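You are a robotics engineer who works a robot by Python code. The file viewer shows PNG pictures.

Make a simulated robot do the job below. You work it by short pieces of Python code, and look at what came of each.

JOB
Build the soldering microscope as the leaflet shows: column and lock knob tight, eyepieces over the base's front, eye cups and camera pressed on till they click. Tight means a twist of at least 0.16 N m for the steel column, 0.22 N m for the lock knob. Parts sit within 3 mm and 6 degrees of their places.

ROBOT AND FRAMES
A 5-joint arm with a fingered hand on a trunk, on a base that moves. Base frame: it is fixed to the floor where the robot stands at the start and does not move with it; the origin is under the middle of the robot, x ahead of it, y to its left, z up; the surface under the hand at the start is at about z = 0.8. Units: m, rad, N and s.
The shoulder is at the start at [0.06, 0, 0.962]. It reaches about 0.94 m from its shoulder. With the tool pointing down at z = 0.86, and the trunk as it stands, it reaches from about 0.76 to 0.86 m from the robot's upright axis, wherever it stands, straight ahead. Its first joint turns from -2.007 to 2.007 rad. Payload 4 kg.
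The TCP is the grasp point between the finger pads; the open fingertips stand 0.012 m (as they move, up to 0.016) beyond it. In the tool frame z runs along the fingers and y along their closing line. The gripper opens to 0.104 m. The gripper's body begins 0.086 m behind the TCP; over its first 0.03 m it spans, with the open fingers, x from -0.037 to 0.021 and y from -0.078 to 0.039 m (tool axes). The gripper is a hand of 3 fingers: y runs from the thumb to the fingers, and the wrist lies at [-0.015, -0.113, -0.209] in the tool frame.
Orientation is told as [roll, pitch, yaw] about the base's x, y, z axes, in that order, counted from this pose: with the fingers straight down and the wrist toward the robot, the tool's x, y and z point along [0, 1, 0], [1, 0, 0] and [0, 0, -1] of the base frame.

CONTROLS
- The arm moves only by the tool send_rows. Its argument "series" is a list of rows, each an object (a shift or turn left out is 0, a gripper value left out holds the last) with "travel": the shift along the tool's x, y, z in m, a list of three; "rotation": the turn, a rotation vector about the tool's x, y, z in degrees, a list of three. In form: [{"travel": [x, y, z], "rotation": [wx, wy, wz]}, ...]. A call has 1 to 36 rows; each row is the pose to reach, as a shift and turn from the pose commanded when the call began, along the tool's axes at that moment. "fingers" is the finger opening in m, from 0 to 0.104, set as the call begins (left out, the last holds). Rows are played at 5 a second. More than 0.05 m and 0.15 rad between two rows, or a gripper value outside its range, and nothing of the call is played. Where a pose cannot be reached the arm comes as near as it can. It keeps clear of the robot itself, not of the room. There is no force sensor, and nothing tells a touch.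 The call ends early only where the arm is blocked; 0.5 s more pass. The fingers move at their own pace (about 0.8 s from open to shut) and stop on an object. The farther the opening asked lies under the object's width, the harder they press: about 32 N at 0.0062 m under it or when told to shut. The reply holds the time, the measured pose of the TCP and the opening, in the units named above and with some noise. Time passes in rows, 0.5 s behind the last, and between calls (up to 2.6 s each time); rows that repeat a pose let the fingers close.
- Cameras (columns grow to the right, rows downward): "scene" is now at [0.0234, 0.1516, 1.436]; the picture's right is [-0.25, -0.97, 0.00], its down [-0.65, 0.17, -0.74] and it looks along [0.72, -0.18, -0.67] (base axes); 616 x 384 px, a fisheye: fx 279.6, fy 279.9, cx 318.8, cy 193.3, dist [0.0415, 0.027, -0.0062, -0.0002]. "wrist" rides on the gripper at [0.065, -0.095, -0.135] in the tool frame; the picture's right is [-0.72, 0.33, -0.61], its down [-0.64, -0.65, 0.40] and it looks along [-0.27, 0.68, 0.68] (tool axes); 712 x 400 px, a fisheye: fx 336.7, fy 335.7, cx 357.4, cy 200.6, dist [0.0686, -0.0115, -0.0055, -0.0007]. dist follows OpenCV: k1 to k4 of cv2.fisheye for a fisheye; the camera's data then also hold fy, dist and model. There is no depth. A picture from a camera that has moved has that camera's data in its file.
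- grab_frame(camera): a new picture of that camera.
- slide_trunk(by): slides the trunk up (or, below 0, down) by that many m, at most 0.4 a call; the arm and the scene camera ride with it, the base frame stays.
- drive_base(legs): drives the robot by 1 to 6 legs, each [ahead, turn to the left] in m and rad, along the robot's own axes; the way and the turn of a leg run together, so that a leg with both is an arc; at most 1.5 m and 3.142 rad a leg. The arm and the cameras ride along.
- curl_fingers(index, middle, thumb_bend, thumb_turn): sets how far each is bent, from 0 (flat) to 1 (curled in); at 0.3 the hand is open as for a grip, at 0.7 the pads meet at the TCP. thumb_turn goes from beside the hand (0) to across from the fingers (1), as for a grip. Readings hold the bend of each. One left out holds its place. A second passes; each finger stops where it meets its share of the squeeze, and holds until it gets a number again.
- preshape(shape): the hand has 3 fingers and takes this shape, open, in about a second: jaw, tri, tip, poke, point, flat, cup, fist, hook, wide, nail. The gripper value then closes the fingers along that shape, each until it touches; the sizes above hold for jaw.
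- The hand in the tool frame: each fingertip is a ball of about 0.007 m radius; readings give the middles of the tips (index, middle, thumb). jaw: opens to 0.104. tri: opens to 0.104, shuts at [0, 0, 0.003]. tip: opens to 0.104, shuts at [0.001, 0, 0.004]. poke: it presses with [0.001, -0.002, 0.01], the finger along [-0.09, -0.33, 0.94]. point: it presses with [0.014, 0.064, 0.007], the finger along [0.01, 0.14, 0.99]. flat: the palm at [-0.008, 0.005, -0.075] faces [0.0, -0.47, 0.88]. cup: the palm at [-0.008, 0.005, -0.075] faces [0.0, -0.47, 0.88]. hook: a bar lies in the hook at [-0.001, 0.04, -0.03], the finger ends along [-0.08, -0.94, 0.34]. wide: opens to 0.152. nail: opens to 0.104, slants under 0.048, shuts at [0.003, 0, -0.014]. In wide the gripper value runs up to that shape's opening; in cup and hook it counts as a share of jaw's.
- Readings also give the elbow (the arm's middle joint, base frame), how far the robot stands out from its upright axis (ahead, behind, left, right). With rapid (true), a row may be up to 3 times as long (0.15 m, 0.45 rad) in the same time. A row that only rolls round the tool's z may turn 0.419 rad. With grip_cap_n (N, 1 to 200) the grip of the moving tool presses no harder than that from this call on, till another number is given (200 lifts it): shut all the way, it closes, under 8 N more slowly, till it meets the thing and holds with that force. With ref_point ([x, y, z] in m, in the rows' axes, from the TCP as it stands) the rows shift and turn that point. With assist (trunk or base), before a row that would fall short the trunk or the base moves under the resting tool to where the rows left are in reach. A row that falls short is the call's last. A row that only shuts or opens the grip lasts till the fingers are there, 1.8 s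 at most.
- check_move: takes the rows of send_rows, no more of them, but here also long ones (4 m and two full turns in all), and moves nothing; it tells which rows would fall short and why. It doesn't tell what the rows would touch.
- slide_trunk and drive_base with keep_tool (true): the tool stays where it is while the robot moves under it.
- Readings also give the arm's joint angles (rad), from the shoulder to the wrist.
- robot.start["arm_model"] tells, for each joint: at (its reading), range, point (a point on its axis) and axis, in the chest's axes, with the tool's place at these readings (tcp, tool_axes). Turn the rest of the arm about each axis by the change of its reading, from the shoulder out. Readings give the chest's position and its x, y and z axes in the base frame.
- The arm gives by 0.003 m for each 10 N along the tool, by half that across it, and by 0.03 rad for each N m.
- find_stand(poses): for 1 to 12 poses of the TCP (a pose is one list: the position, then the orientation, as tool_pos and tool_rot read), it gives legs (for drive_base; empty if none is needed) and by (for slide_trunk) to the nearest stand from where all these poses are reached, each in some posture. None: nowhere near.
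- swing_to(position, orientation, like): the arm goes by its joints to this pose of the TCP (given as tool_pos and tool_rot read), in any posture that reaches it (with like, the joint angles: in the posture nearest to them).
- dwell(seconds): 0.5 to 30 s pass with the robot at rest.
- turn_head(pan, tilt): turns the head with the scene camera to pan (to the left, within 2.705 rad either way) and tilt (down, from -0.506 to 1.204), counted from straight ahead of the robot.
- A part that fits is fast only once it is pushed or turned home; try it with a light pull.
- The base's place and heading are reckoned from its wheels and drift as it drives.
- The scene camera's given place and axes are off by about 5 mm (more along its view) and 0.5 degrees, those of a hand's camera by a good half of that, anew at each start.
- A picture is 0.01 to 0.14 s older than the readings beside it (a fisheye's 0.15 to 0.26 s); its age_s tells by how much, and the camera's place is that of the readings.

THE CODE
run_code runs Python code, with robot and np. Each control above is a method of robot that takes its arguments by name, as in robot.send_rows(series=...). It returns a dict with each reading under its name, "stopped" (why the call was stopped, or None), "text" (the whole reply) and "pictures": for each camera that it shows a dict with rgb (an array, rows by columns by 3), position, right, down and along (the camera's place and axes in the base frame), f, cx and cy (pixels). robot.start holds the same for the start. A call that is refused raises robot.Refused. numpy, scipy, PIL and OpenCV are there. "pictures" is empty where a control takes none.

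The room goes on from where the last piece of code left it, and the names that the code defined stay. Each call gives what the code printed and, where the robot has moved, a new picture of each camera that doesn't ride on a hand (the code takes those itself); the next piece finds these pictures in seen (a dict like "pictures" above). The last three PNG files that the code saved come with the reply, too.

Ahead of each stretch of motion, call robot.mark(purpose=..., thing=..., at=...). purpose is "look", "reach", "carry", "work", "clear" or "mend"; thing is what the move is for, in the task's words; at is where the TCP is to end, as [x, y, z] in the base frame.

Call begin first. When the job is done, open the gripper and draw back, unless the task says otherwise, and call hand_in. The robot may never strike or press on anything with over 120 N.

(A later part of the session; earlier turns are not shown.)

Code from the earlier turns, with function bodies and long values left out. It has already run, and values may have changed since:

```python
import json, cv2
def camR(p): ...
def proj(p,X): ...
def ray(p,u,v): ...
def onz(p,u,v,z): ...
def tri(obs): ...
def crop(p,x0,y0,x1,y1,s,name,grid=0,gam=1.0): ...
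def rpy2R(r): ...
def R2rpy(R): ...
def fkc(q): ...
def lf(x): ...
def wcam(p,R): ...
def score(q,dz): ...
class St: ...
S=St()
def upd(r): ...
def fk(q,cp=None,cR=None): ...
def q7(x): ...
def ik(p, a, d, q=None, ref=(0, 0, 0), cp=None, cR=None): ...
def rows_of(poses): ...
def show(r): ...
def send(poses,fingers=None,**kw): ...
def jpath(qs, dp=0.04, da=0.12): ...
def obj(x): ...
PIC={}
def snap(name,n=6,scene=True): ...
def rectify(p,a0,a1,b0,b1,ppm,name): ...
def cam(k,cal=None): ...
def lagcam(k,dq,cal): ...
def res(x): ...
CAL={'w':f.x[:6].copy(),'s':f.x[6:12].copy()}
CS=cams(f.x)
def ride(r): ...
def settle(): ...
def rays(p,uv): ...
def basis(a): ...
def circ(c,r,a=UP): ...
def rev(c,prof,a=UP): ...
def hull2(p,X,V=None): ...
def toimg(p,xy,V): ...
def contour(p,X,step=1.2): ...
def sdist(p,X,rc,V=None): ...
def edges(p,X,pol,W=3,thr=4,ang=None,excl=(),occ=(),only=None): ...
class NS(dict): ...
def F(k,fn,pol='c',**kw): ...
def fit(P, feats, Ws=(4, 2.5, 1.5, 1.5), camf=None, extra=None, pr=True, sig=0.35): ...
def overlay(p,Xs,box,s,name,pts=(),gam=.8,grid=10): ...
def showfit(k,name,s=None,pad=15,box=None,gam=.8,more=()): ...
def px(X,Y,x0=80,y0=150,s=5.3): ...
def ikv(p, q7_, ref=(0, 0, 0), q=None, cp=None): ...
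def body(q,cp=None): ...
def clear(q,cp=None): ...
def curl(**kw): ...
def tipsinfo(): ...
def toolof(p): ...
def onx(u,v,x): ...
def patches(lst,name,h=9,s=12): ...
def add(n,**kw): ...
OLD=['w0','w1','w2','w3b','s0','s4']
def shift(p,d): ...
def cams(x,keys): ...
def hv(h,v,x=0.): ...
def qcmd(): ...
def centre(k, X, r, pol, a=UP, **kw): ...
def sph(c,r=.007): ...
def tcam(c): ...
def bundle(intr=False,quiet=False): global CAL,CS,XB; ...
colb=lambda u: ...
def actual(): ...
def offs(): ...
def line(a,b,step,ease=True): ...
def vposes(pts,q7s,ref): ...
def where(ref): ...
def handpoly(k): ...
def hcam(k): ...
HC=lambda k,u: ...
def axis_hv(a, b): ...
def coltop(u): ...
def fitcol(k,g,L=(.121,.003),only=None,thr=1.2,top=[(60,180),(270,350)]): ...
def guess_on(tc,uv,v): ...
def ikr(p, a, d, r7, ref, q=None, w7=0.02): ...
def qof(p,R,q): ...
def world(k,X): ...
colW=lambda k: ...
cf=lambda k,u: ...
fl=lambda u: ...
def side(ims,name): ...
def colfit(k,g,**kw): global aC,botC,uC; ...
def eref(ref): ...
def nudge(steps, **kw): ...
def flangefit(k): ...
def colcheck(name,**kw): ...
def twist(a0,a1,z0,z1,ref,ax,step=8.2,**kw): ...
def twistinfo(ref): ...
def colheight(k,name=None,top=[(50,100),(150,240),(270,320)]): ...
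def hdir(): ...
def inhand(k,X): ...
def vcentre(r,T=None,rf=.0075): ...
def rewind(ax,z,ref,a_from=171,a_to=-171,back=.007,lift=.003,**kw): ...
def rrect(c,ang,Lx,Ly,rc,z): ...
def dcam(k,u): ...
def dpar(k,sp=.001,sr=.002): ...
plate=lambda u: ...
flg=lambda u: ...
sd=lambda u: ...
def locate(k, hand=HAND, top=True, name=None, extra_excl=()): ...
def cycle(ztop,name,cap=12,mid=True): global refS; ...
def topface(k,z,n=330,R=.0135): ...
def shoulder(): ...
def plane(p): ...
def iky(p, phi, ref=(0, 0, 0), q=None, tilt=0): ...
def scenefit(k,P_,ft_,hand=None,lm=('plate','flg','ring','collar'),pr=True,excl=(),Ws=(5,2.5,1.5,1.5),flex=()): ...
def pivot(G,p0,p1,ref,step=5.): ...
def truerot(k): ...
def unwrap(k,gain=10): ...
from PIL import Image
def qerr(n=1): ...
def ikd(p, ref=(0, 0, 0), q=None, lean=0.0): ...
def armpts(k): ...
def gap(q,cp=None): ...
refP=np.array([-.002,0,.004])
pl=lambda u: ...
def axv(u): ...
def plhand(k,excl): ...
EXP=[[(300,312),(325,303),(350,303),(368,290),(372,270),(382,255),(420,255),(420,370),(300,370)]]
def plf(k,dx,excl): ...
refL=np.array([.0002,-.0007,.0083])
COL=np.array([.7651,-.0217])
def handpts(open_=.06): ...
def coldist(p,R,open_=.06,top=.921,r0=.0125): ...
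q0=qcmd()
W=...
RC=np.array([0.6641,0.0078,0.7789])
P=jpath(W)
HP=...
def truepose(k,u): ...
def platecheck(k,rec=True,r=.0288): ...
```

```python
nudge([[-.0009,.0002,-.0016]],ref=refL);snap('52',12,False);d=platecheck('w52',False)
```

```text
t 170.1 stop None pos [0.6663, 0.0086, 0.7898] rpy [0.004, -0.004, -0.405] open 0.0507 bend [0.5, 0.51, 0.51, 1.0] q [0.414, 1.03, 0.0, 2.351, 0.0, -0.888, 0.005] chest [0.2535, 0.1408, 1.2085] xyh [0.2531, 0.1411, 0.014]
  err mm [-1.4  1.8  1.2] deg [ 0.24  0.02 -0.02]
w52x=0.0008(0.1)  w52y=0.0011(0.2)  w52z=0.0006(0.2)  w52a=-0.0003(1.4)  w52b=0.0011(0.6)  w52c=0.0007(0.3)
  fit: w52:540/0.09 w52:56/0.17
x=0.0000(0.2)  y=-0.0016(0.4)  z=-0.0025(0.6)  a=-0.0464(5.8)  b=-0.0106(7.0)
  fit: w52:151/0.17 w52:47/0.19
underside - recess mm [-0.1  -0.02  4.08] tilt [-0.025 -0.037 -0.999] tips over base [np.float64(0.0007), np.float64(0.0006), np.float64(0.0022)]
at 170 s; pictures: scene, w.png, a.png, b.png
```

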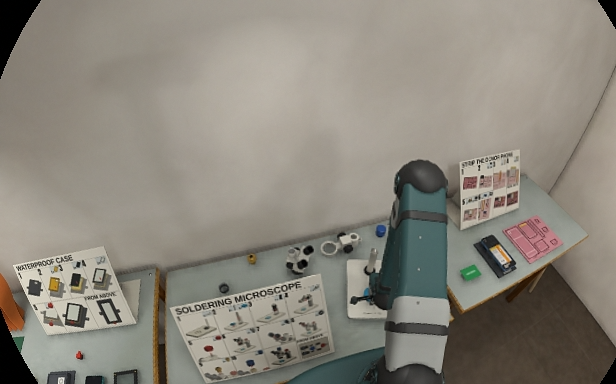

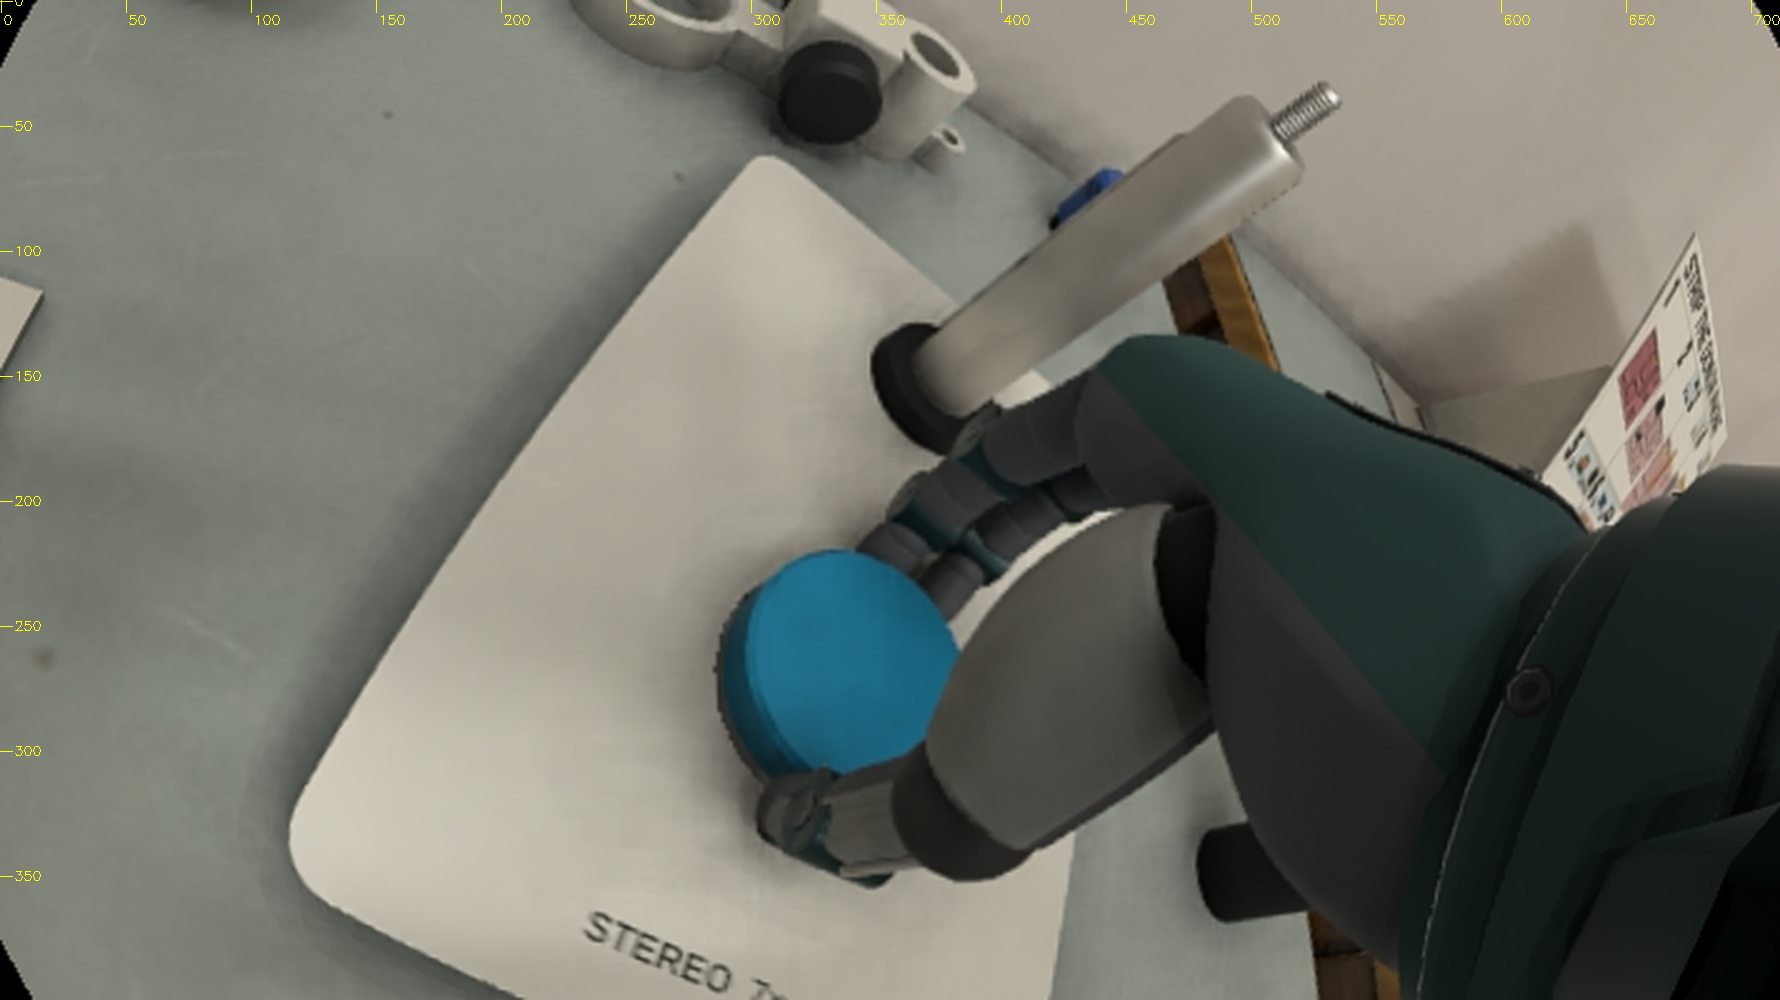

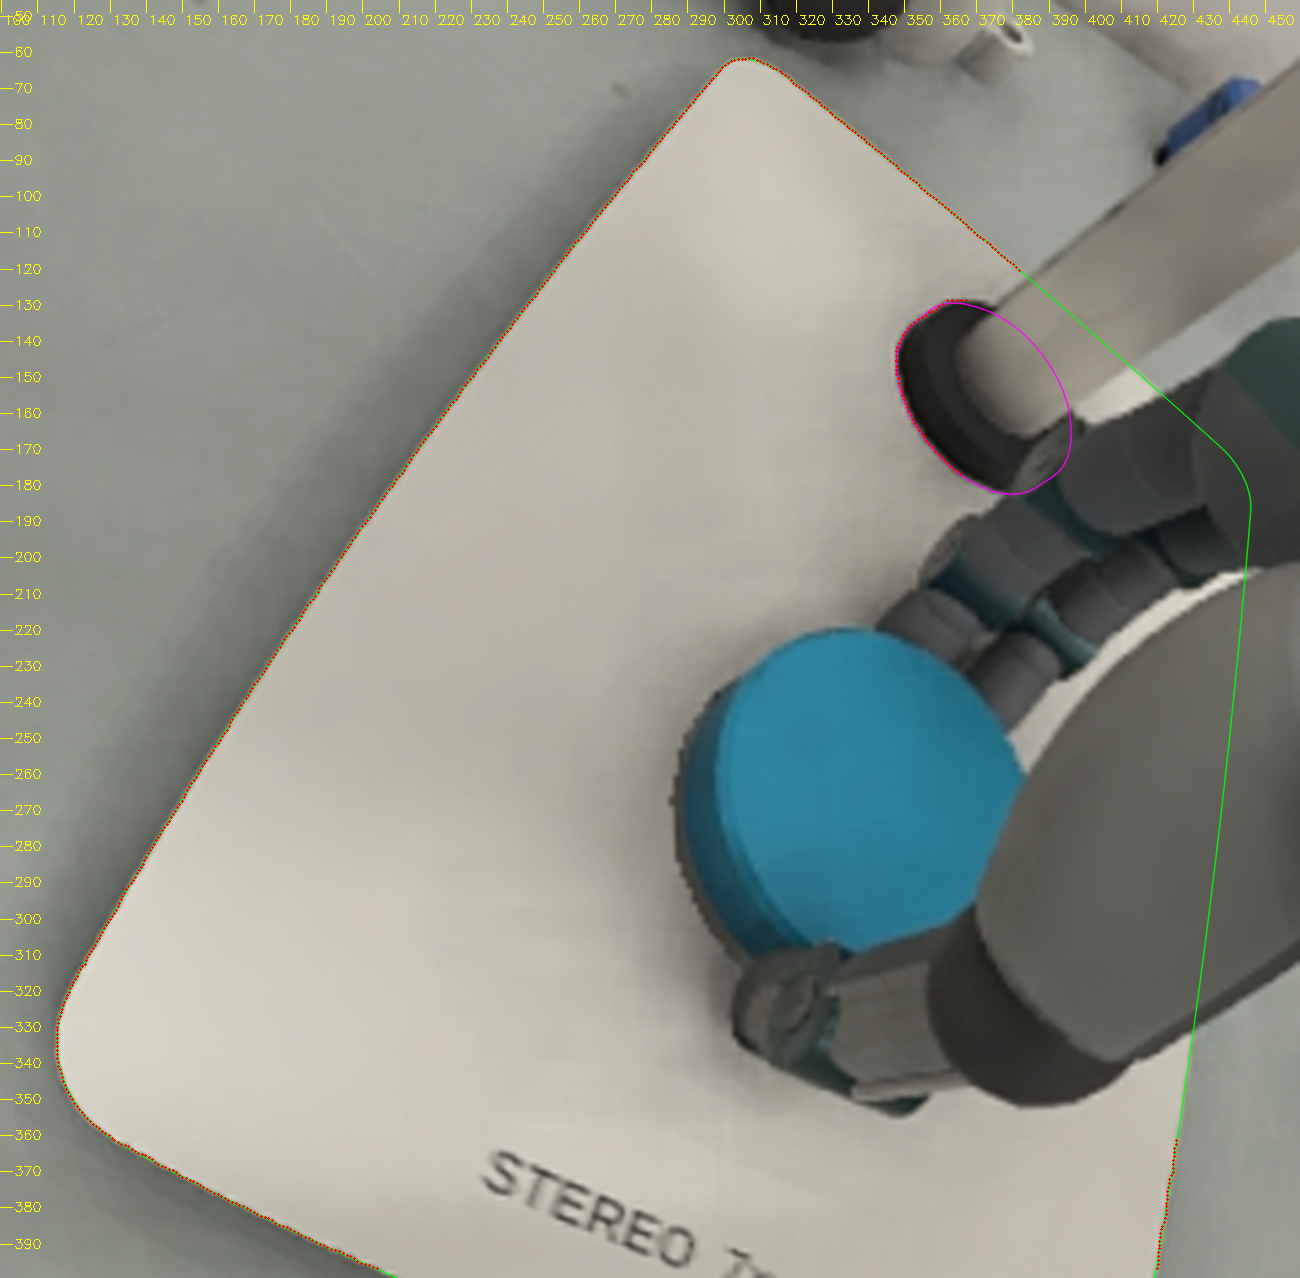

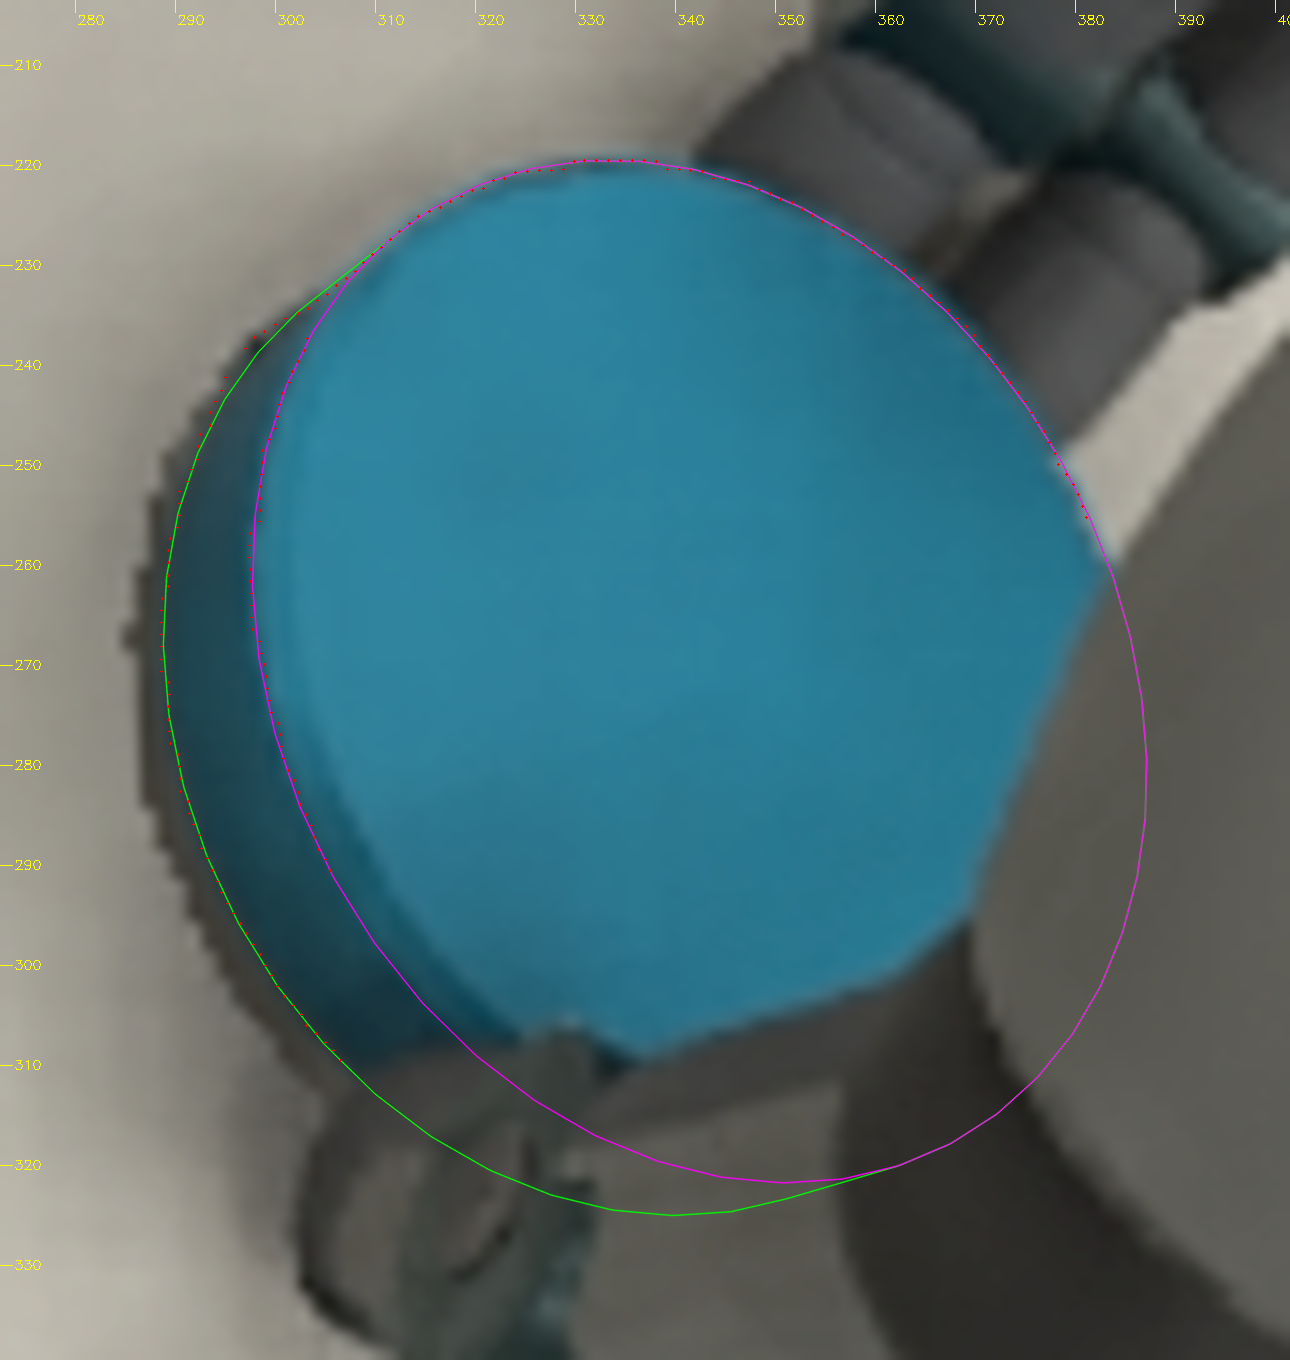

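```python
robot.mark(purpose='clear',thing='stage plate',at=S.Cp.tolist())
send([(S.Cp,S.CR)],fingers=.064);snap('53',8,False);tipsinfo()
crop(PIC['w53'],265,195,405,345,9,'a.png',10)
```

```text
t 171.4 stop None pos [0.6662, 0.0086, 0.7893] rpy [0.003, -0.004, -0.405] open 0.0653 bend [0.45, 0.44, 0.45, 0.99] q [0.414, 1.031, 0.0, 2.351, 0.0, -0.89, 0.005] chest [0.2534, 0.1409, 1.2085] xyh [0.2531, 0.1411, 0.014]
  err mm [-1.5  1.8  0.7] deg [ 0.19  0.04 -0.02]
t 171.4 bend [0.45, 0.44, 0.45, 0.99] open 0.0653 tips [[0.0061, 0.0387, 0.0038], [-0.0111, 0.041, 0.0029], [-0.0006, -0.0396, 0.0027]] h [ 0.0286  0.031  -0.0332] v [ 0.0263  0.027  -0.0217]
at 171 s; pictures: scene, w.png, a.png
```

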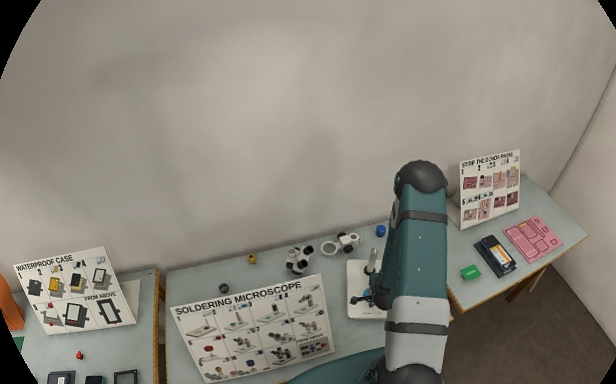

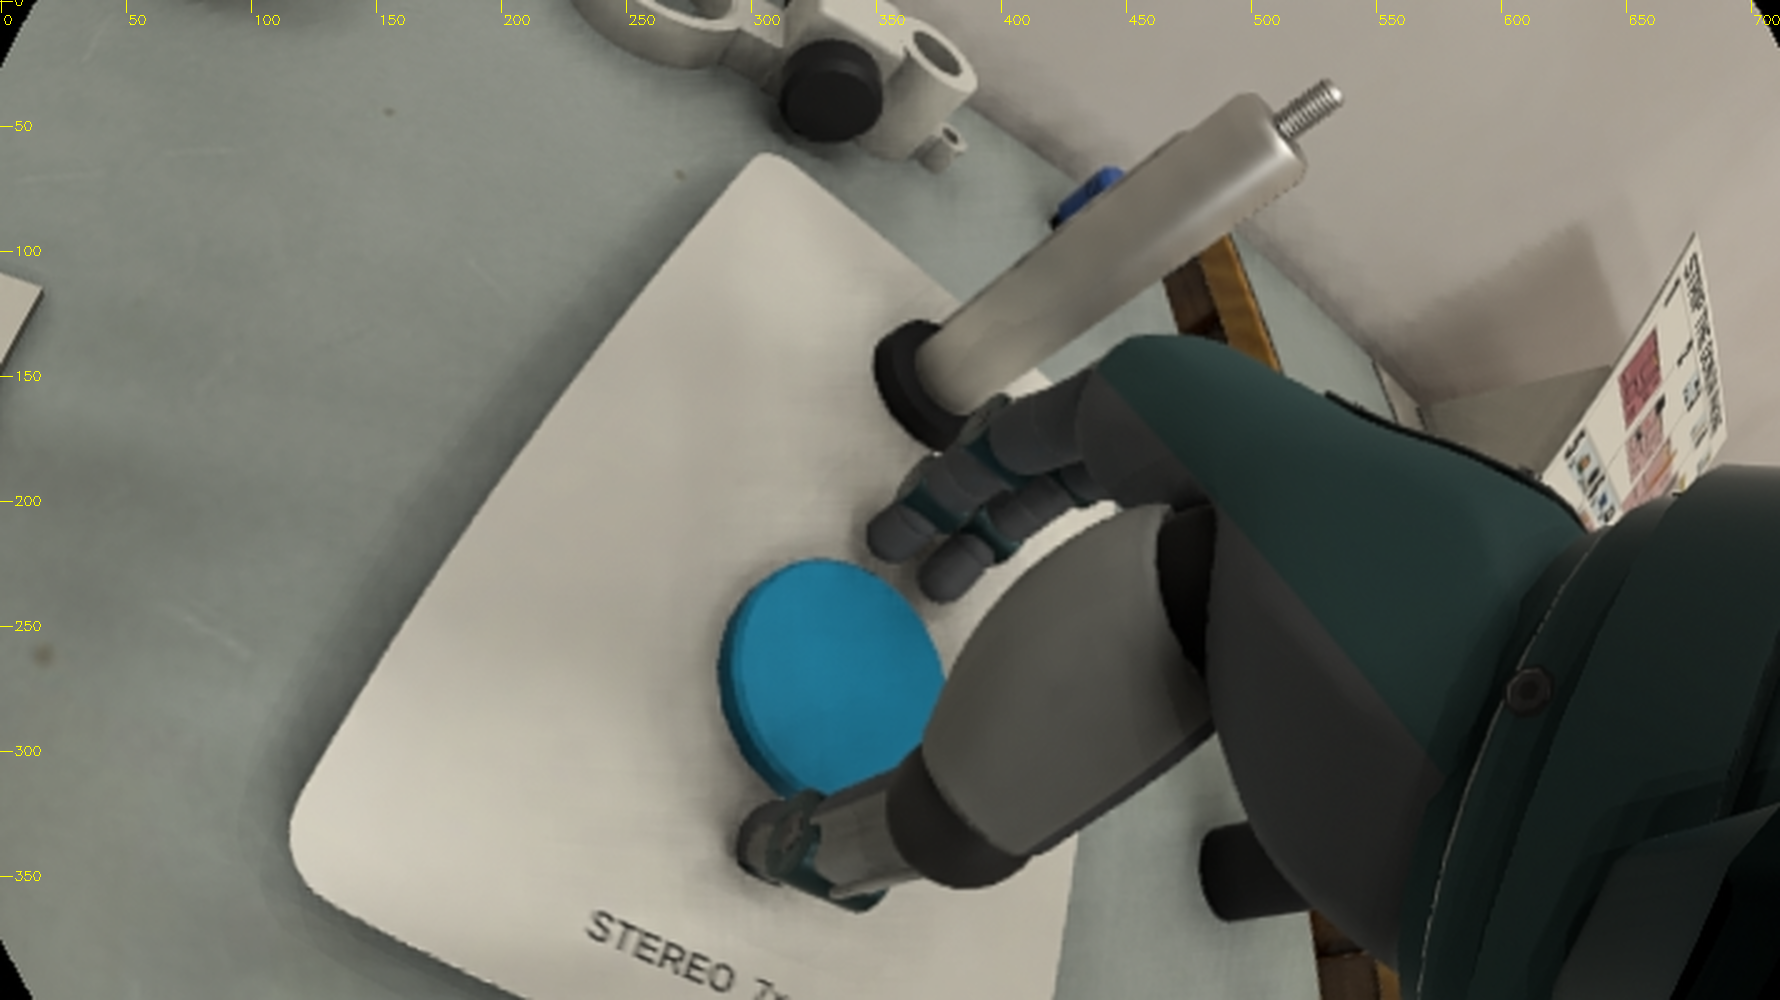

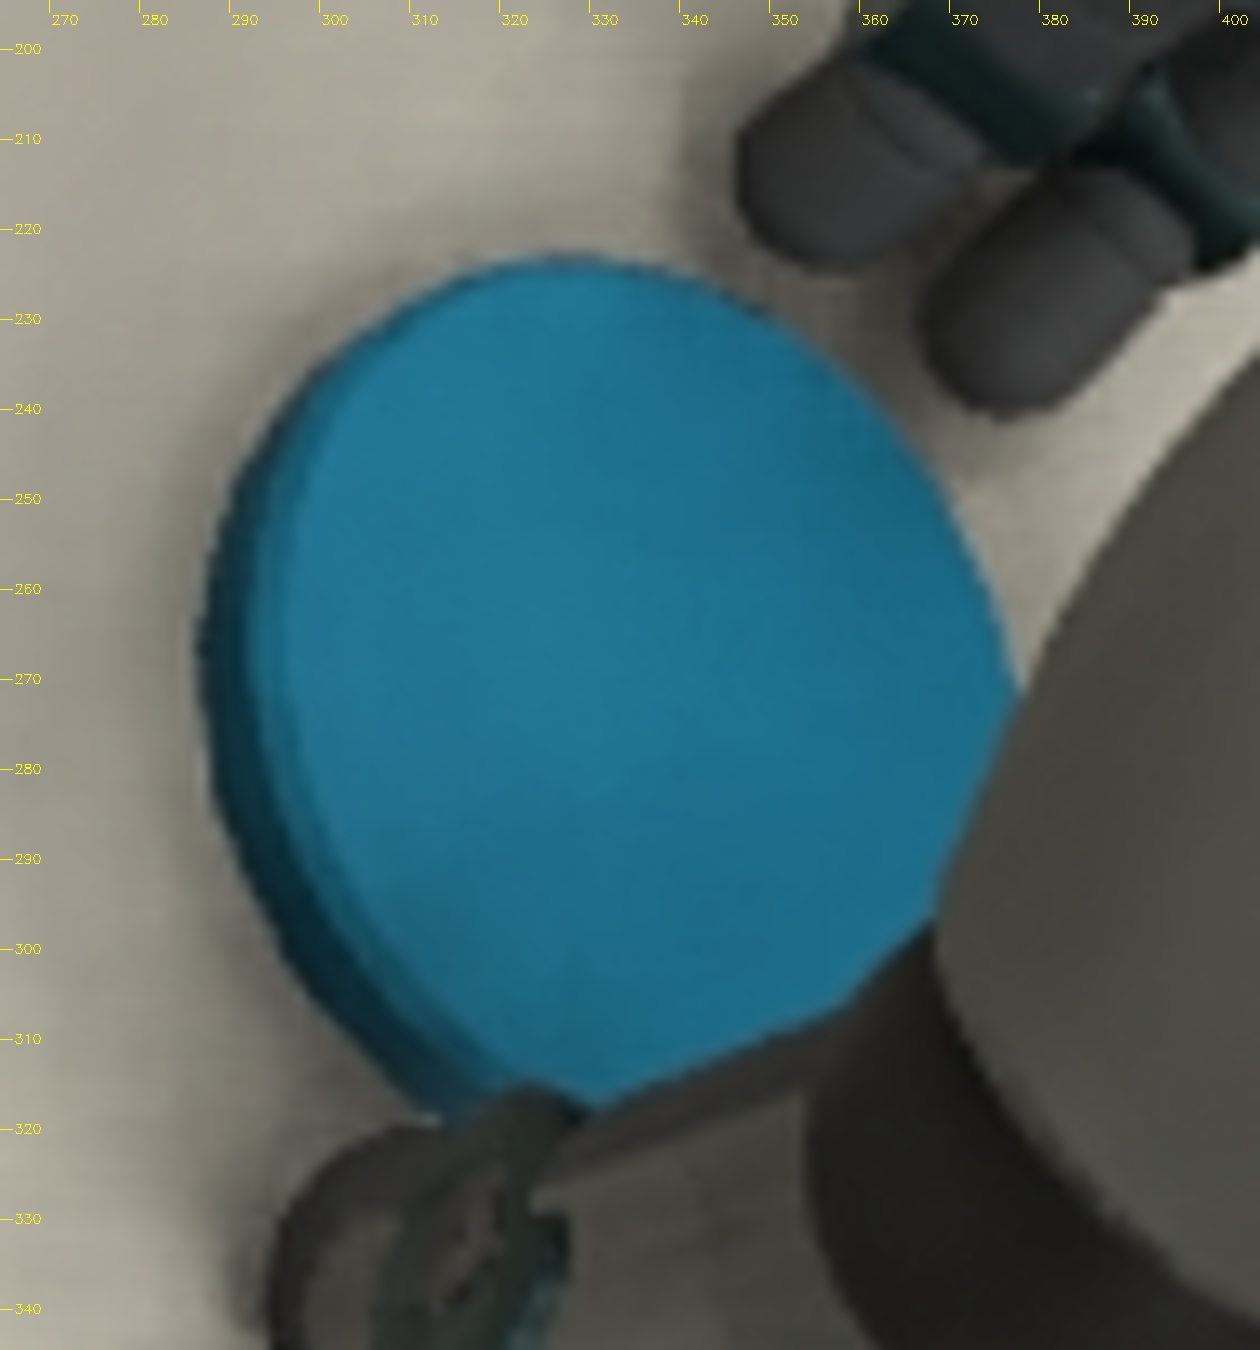

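```python
HP2=[(284,262),(298,230),(335,218),(345,205),(365,180),(390,155),(440,128),(712,128),(712,400),(440,400),(420,345),(385,362),(335,368),(292,345),(292,305)]
EX2=[[(292,322),(320,312),(350,305),(365,293),(374,268),(420,255),(420,370),(292,370)]]
k='w53'
u0=scenefit(k,{},[],hand=HP2,lm=('plate','flg'));c53=dcam(k,u0)
u=fit(dict(x=(RC[0],.0005),y=(RC[1],.0005),z=(.785,.004),a=(0,.05),b=(0,.05),r=(.0288,.0002)),[F(k,lambda u:circ([u.x,u.y,u.z],u.r,axv(u)),[-1,.2,.6],excl=EX2,ang=(250,380)),F(k,lambda u:circ([u.x,u.y,u.z],u.r,axv(u)),'b',ang=(140,205),W=2,thr=1,excl=EX2)],camf=lambda k,u:c53,Ws=(2.5,1.5,1.5))
a=showfit(k,None,8,15)
ims=[]
for k in('w1','w2','w13','w17','w21'):
    uv=proj(cam(k),RC)[0].astype(int)
    if 40<uv[0]<670 and 40<uv[1]<360: ims.append(crop(PIC[k],uv[0]-40,uv[1]-40,uv[0]+40,uv[1]+40,6,None,10));print(k,cam(k)['position']-RC)
side(ims,'b.png')
rectify(cam('w3b'),.22,.76,.55,.9,6000,'c.png')
Image.fromarray(a).save('a.png')
```

```text
w53x=0.0007(0.1)  w53y=0.0012(0.2)  w53z=-0.0001(0.2)  w53a=-0.0003(1.4)  w53b=0.0002(0.6)  w53c=0.0008(0.3)
  fit: w53:539/0.09 w53:56/0.20
x=0.6643(0.3)  y=0.0080(0.4)  z=0.7851(0.6)  a=-0.0017(8.1)  b=0.0097(6.9)  r=0.0288(0.2)
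  fit: w53:70/0.10 w53:53/0.10
w1 [-0.1457 -0.0221  0.4231]
w2 [-0.1536  0.1228  0.4386]
w13 [ 0.1341 -0.1045  0.3082]
w17 [ 0.0834 -0.0927  0.3001]
w21 [ 0.0958 -0.0944  0.298 ]
at 171 s; pictures: b.png, c.png, a.png
```

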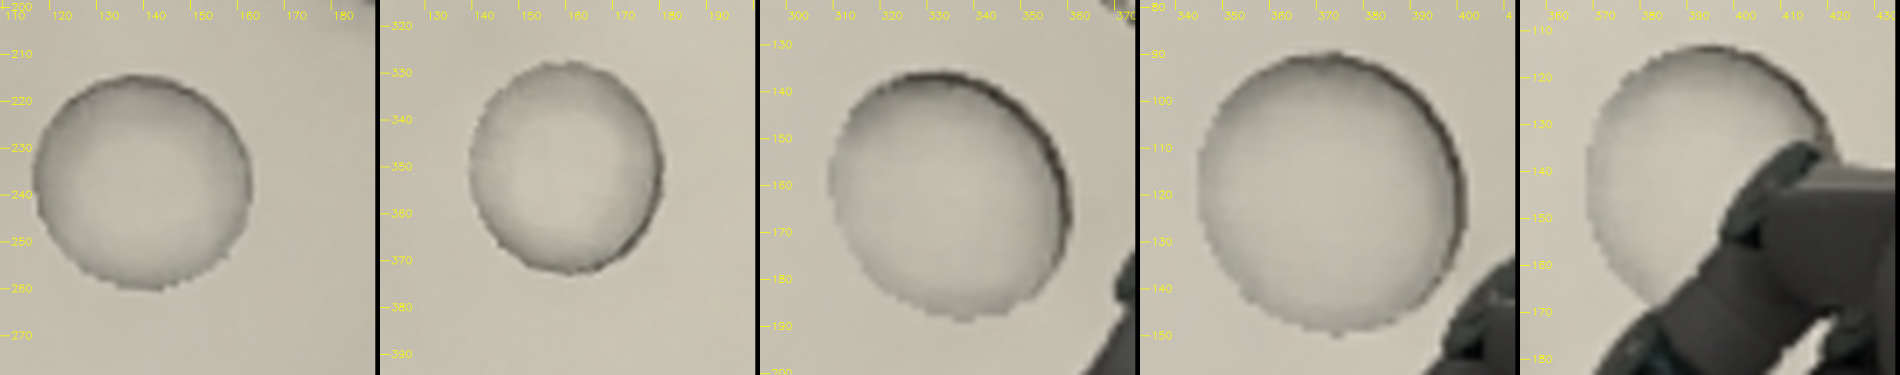

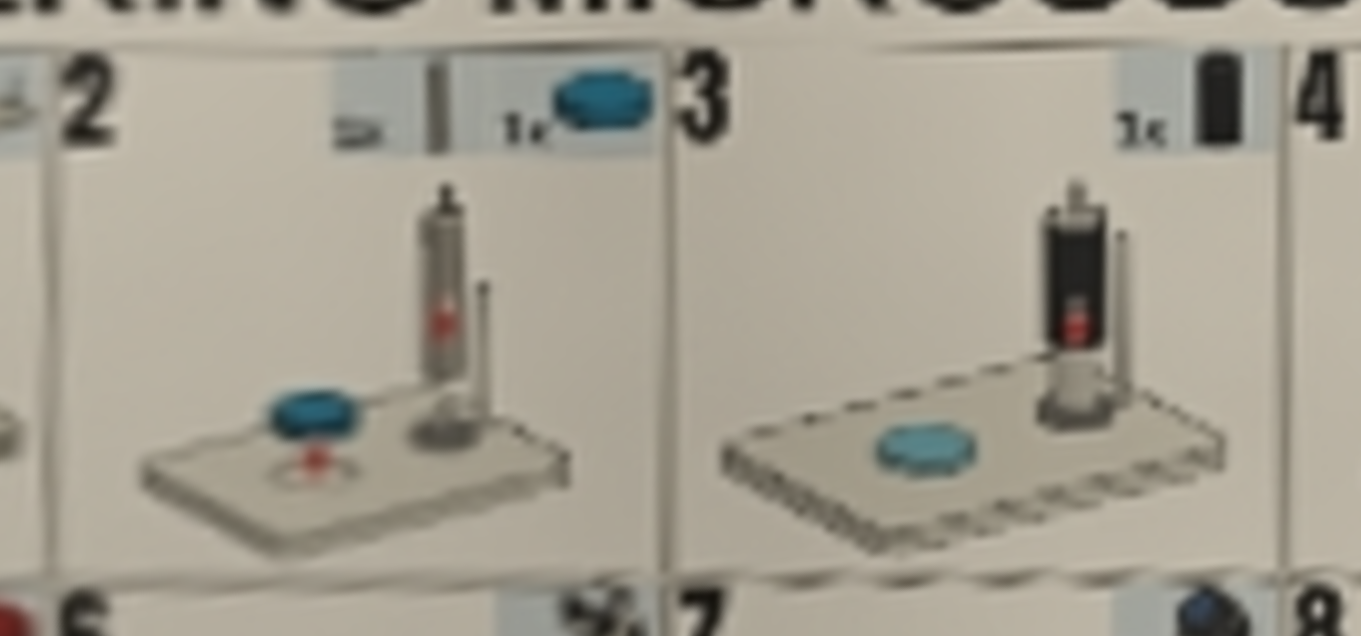

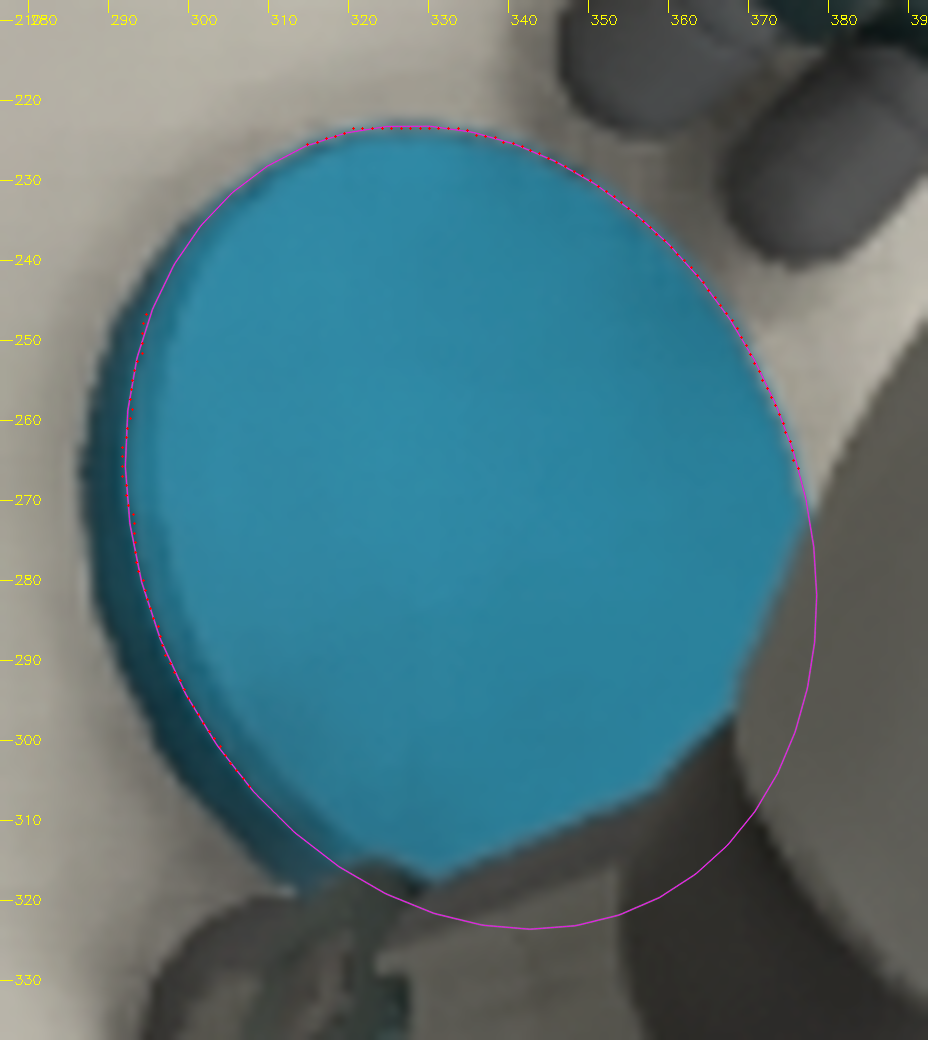

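```python
def vis(X,keys,m=25):
    out=[]
    for k in keys:
        c=cam(k);uv=proj(c,X)[0];H,W_=c['rgb'].shape[:2]
        if m<uv[0]<W_-m and m<uv[1]<H-m and (np.array(X)-c['position'])@c['along']>0: out.append((k,uv.round().astype(int),round(np.linalg.norm(np.array(X)-c['position']),3)))
    return out
def sheet(X,keys,name,R=.05,n=6,px_=300,gam=.6):
    ims=[]
    for k,uv,d in vis(X,keys):
        c=cam(k);h=int(R/d*c['f'])+1;im=np.pad(c['rgb'],((h,h),(h,h),(0,0)))[uv[1]:uv[1]+2*h+1,uv[0]:uv[0]+2*h+1]
        im=cv2.resize((255*(im/255.)**gam).astype(np.uint8),(px_,px_),interpolation=cv2.INTER_CUBIC);cv2.putText(im,'%s %d,%d'%(k,*uv),(4,16),0,.55,(0,255,0),1);ims.append(np.pad(im,((0,4),(0,4),(0,0))))
    while len(ims)%n: ims.append(ims[0]*0)
    Image.fromarray(np.vstack([np.hstack(ims[i:i+n]) for i in range(0,len(ims),n)])).save(name)
WK=sorted([k for k in PIC if k[0]=='w' and k!='w3b'],key=lambda k:int(k[1:]))
sheet([.635,-.179,.80],[k for k in WK if int(k[1:])<30],'a.png',.06)
sheet([.542,-.19,.77],[k for k in WK if int(k[1:])<30],'b.png',.035)
```

```text
at 171 s; pictures: a.png, b.png
```

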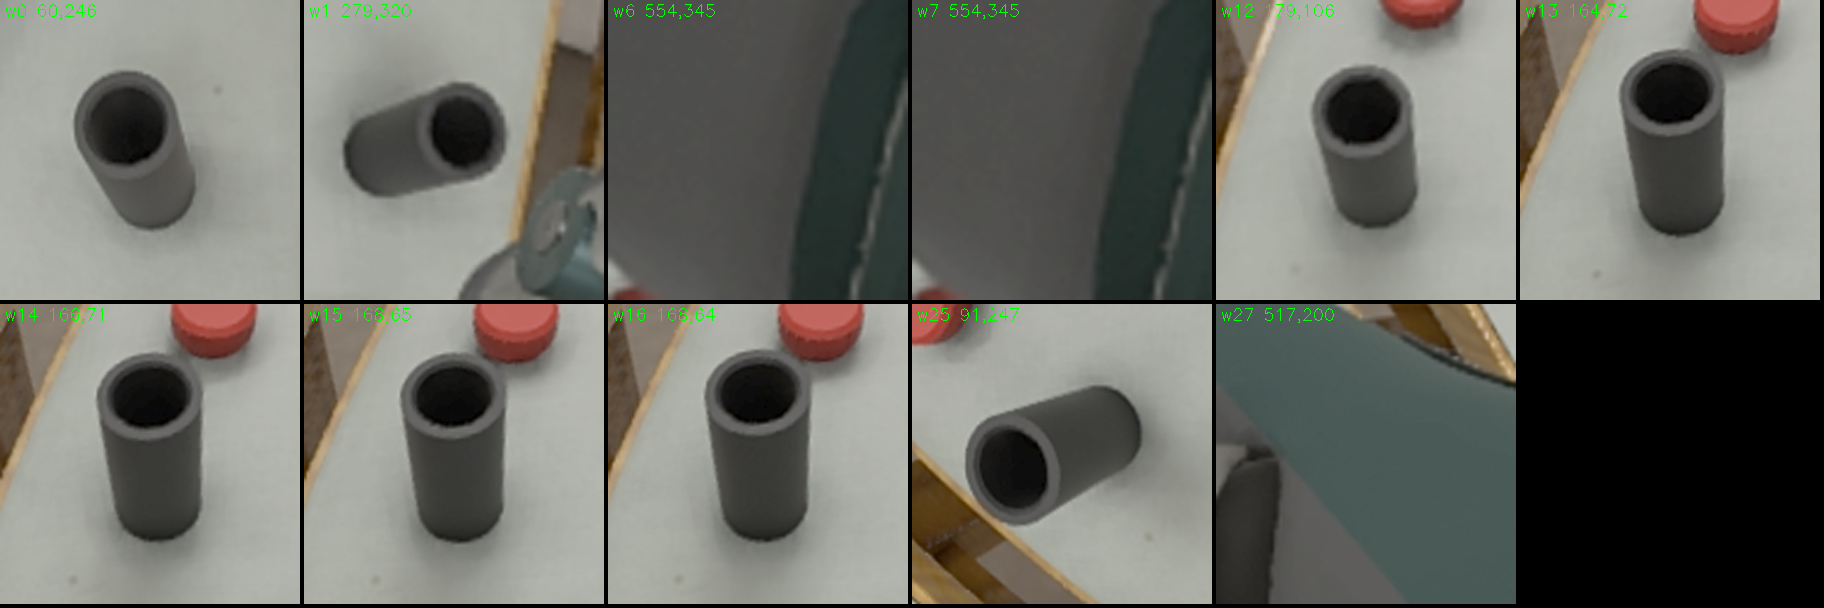

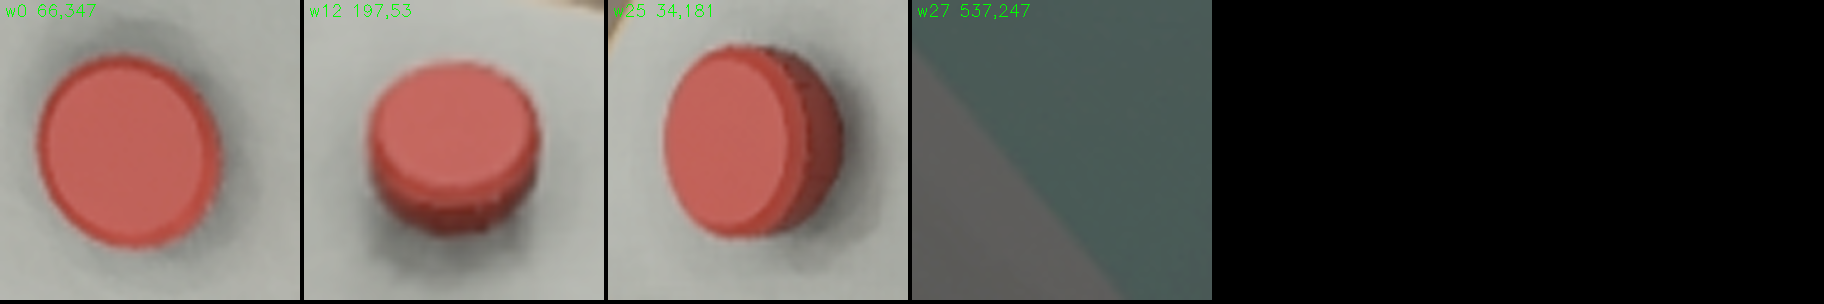

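```python
CF=lambda k,u:(CS[k] if k in OLD else cam(k))
sl=lambda u:rev([u.x,u.y,0],[(.7605,u.r),(u.z,u.r)])
ks=('w12','w13','w16','w25')
uSL=fit(dict(x=(.635,.003),y=(-.179,.003),z=(.8355,.004),r=(.0175,.002),ri=(.0135,.002)),[F(k,sl,'d',thr=6) for k in ks]+[F(k,lambda u:circ([u.x,u.y,u.z],u.ri),'d',thr=3,W=2) for k in ks],camf=CF)
side([showfit(k,None,9,6) for k in ks],'a.png')
ROD=np.array([.7958,-.0306])
def fingers_caps(open_):
    y=open_/2+.007
    C=[]
    for x in(.006,-.011): C+=[((x,y,.004),(x,y+.009,-.018),.0078),((x,y+.009,-.018),(x,y*.6+.024,-.045),.009)]
    C+=[((0,-y,.003),(0,-y-.008,-.03),.009)]
    return C
def roddist(p,R,open_):
    d=[]
    for a,b,r in fingers_caps(open_):
        X=p+np.linspace(a,b,12)@R.T;d.append((np.hypot(np.maximum(np.linalg.norm(X[:,:2]-ROD,axis=1)-.004,0),np.maximum(X[:,2]-.880,0))-r).min())
    return min(d)
for ph in(0,-25,-30,-35,-40,-45,35,45):
    q=iky(np.r_[COL,.850],np.radians(ph),refP,qcmd());p,R=fk(q)
    print(ph,q.round(2),'tilt %.0f'%np.degrees(np.arccos(-R[2,2])),'rod %.4f %.4f'%(roddist(p,R,.033),roddist(p,R,.045)),clear(q))
```

```text
x=0.6329(0.1)  y=-0.1781(0.1)  z=0.8358(0.1)  r=0.0179(0.0)  ri=0.0143(0.1)
  fit: w12:95/0.88 w13:144/0.51 w16:148/0.15 w25:159/0.13 w12:39/0.67 w13:68/0.46 w16:76/0.12 w25:75/0.43
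0 [ 0.39  0.84  0.    2.15  0.   -0.5  -0.03] tilt 1 rod -0.0066 -0.0058 leaflet 0.103 cam | wall 0.184 palm
-25 [ 0.42  0.86  0.    2.2   0.   -0.63  0.48] tilt 17 rod -0.0028 -0.0039 leaflet 0.119 cam | wall 0.212 palm
-30 [ 0.43  0.88  0.    2.22  0.   -0.69  0.59] tilt 22 rod -0.0010 -0.0011 leaflet 0.121 cam | wall 0.221 palm
-35 [ 0.43  0.9   0.    2.24  0.   -0.78  0.7 ] tilt 27 rod 0.0011 0.0018 leaflet 0.123 cam | wall 0.230 palm
-40 [ 0.44  0.94  0.    2.26  0.   -0.89  0.82] tilt 33 rod 0.0036 0.0048 leaflet 0.125 cam | wall 0.241 palm
-45 [ 0.44  1.    0.    2.27  0.   -1.04  0.95] tilt 40 rod 0.0063 0.0080 leaflet 0.125 cam | wall 0.250 palm
35 [ 0.33  0.88  0.    2.23  0.   -0.77 -0.75] tilt 29 rod -0.0023 -0.0028 leaflet 0.093 cam | wall 0.191 palm
45 [ 0.31  0.96  0.    2.27  0.   -1.04 -1.  ] tilt 43 rod 0.0027 0.0037 leaflet 0.098 cam | wall 0.207 palm
at 171 s; pictures: a.png
```

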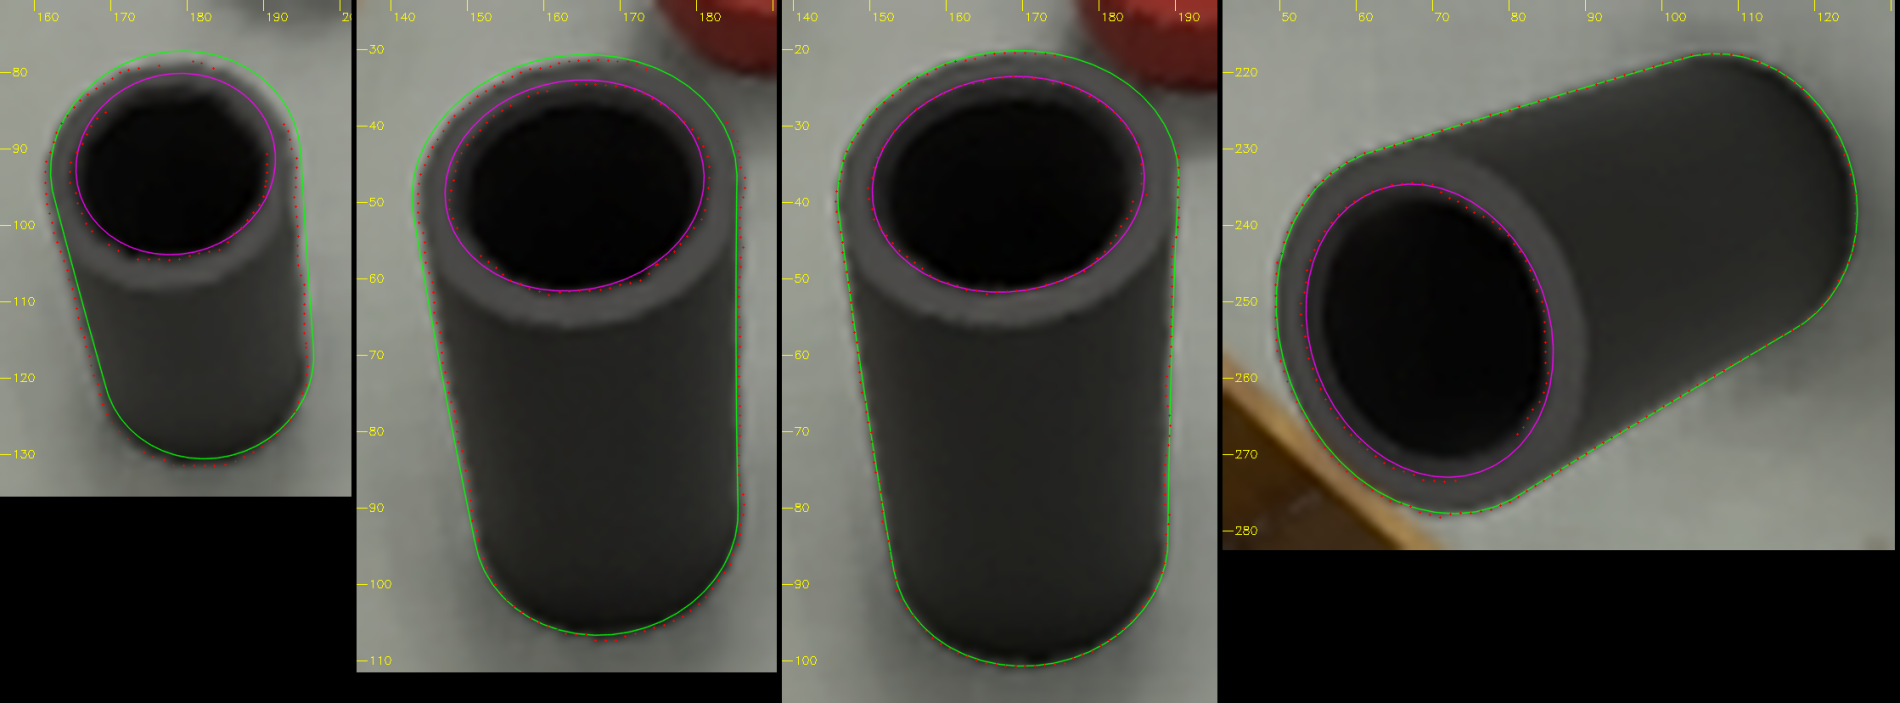

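```python
SL=np.array([.6330,-.1780,.8358]);refS=np.array([-.0015,0,.004]);GS=SL+[0,0,-.014]
q0=qcmd();X0=S.Cp+S.CR@refS;e=np.array([-.0022,.0012,.0015])
W=[q0,ikd(X0+[0,0,.03],refS,q0),ikd([.655,-.06,.865],refS,q0),ikd([.638,-.155,.875],refS,q0),ikd(GS-e+[0,0,.03],refS,q0),ikd(GS-e,refS,q0)]
P=jpath(W);q=q0
for p,R in P: q=qof(p,R,q);print(p.round(3),q[3].round(2),'col %.3f'%coldist(p,R,.065))
robot.mark(purpose='reach',thing='sleeve',at=(GS+[0,0,.004]).tolist())
send(P);settle();snap('54',10);twistinfo(refS)
```

```text
[0.666 0.007 0.807] 2.38 col 0.027
[ 0.673 -0.005  0.839] 2.42 col 0.020
[ 0.669 -0.034  0.861] 2.43 col 0.033
[ 0.652 -0.063  0.869] 2.43 col 0.068
[ 0.638 -0.097  0.869] 2.4 col 0.106
[ 0.637 -0.133  0.874] 2.35 col 0.140
[ 0.639 -0.167  0.875] 2.29 col 0.166
[ 0.637 -0.179  0.842] 2.22 col 0.173
[ 0.636 -0.178  0.824] 2.19 col 0.173
t 173.7 stop None pos [0.6334, -0.1756, 0.8246] rpy [0.002, 0.005, -0.815] open 0.0627 bend [0.46, 0.46, 0.46, 1.0] q [0.826, 0.908, 0.0, 2.203, 0.0, -0.611, 0.002] chest [0.2535, 0.1407, 1.2085] xyh [0.2531, 0.1411, 0.014]
  err mm [-2.9  2.6  0.3] deg [ 0.29  0.11 -0.07]
ref [ 0.6322 -0.1781  0.8217] err mm [-3.   1.1  1.4] rot err mrad [ 3.1  2.5 -0.1] dq7 0.0019
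t 174.2 bend [0.46, 0.46, 0.46, 1.0] open 0.0627 tips [[0.0061, 0.0387, 0.0038], [-0.0113, 0.0388, 0.0043], [-0.0006, -0.0396, 0.0027]] h [ 0.0286  0.0284 -0.0332] v [ 0.0263  0.0268 -0.0217]
at 174 s; pictures: scene, w.png
```

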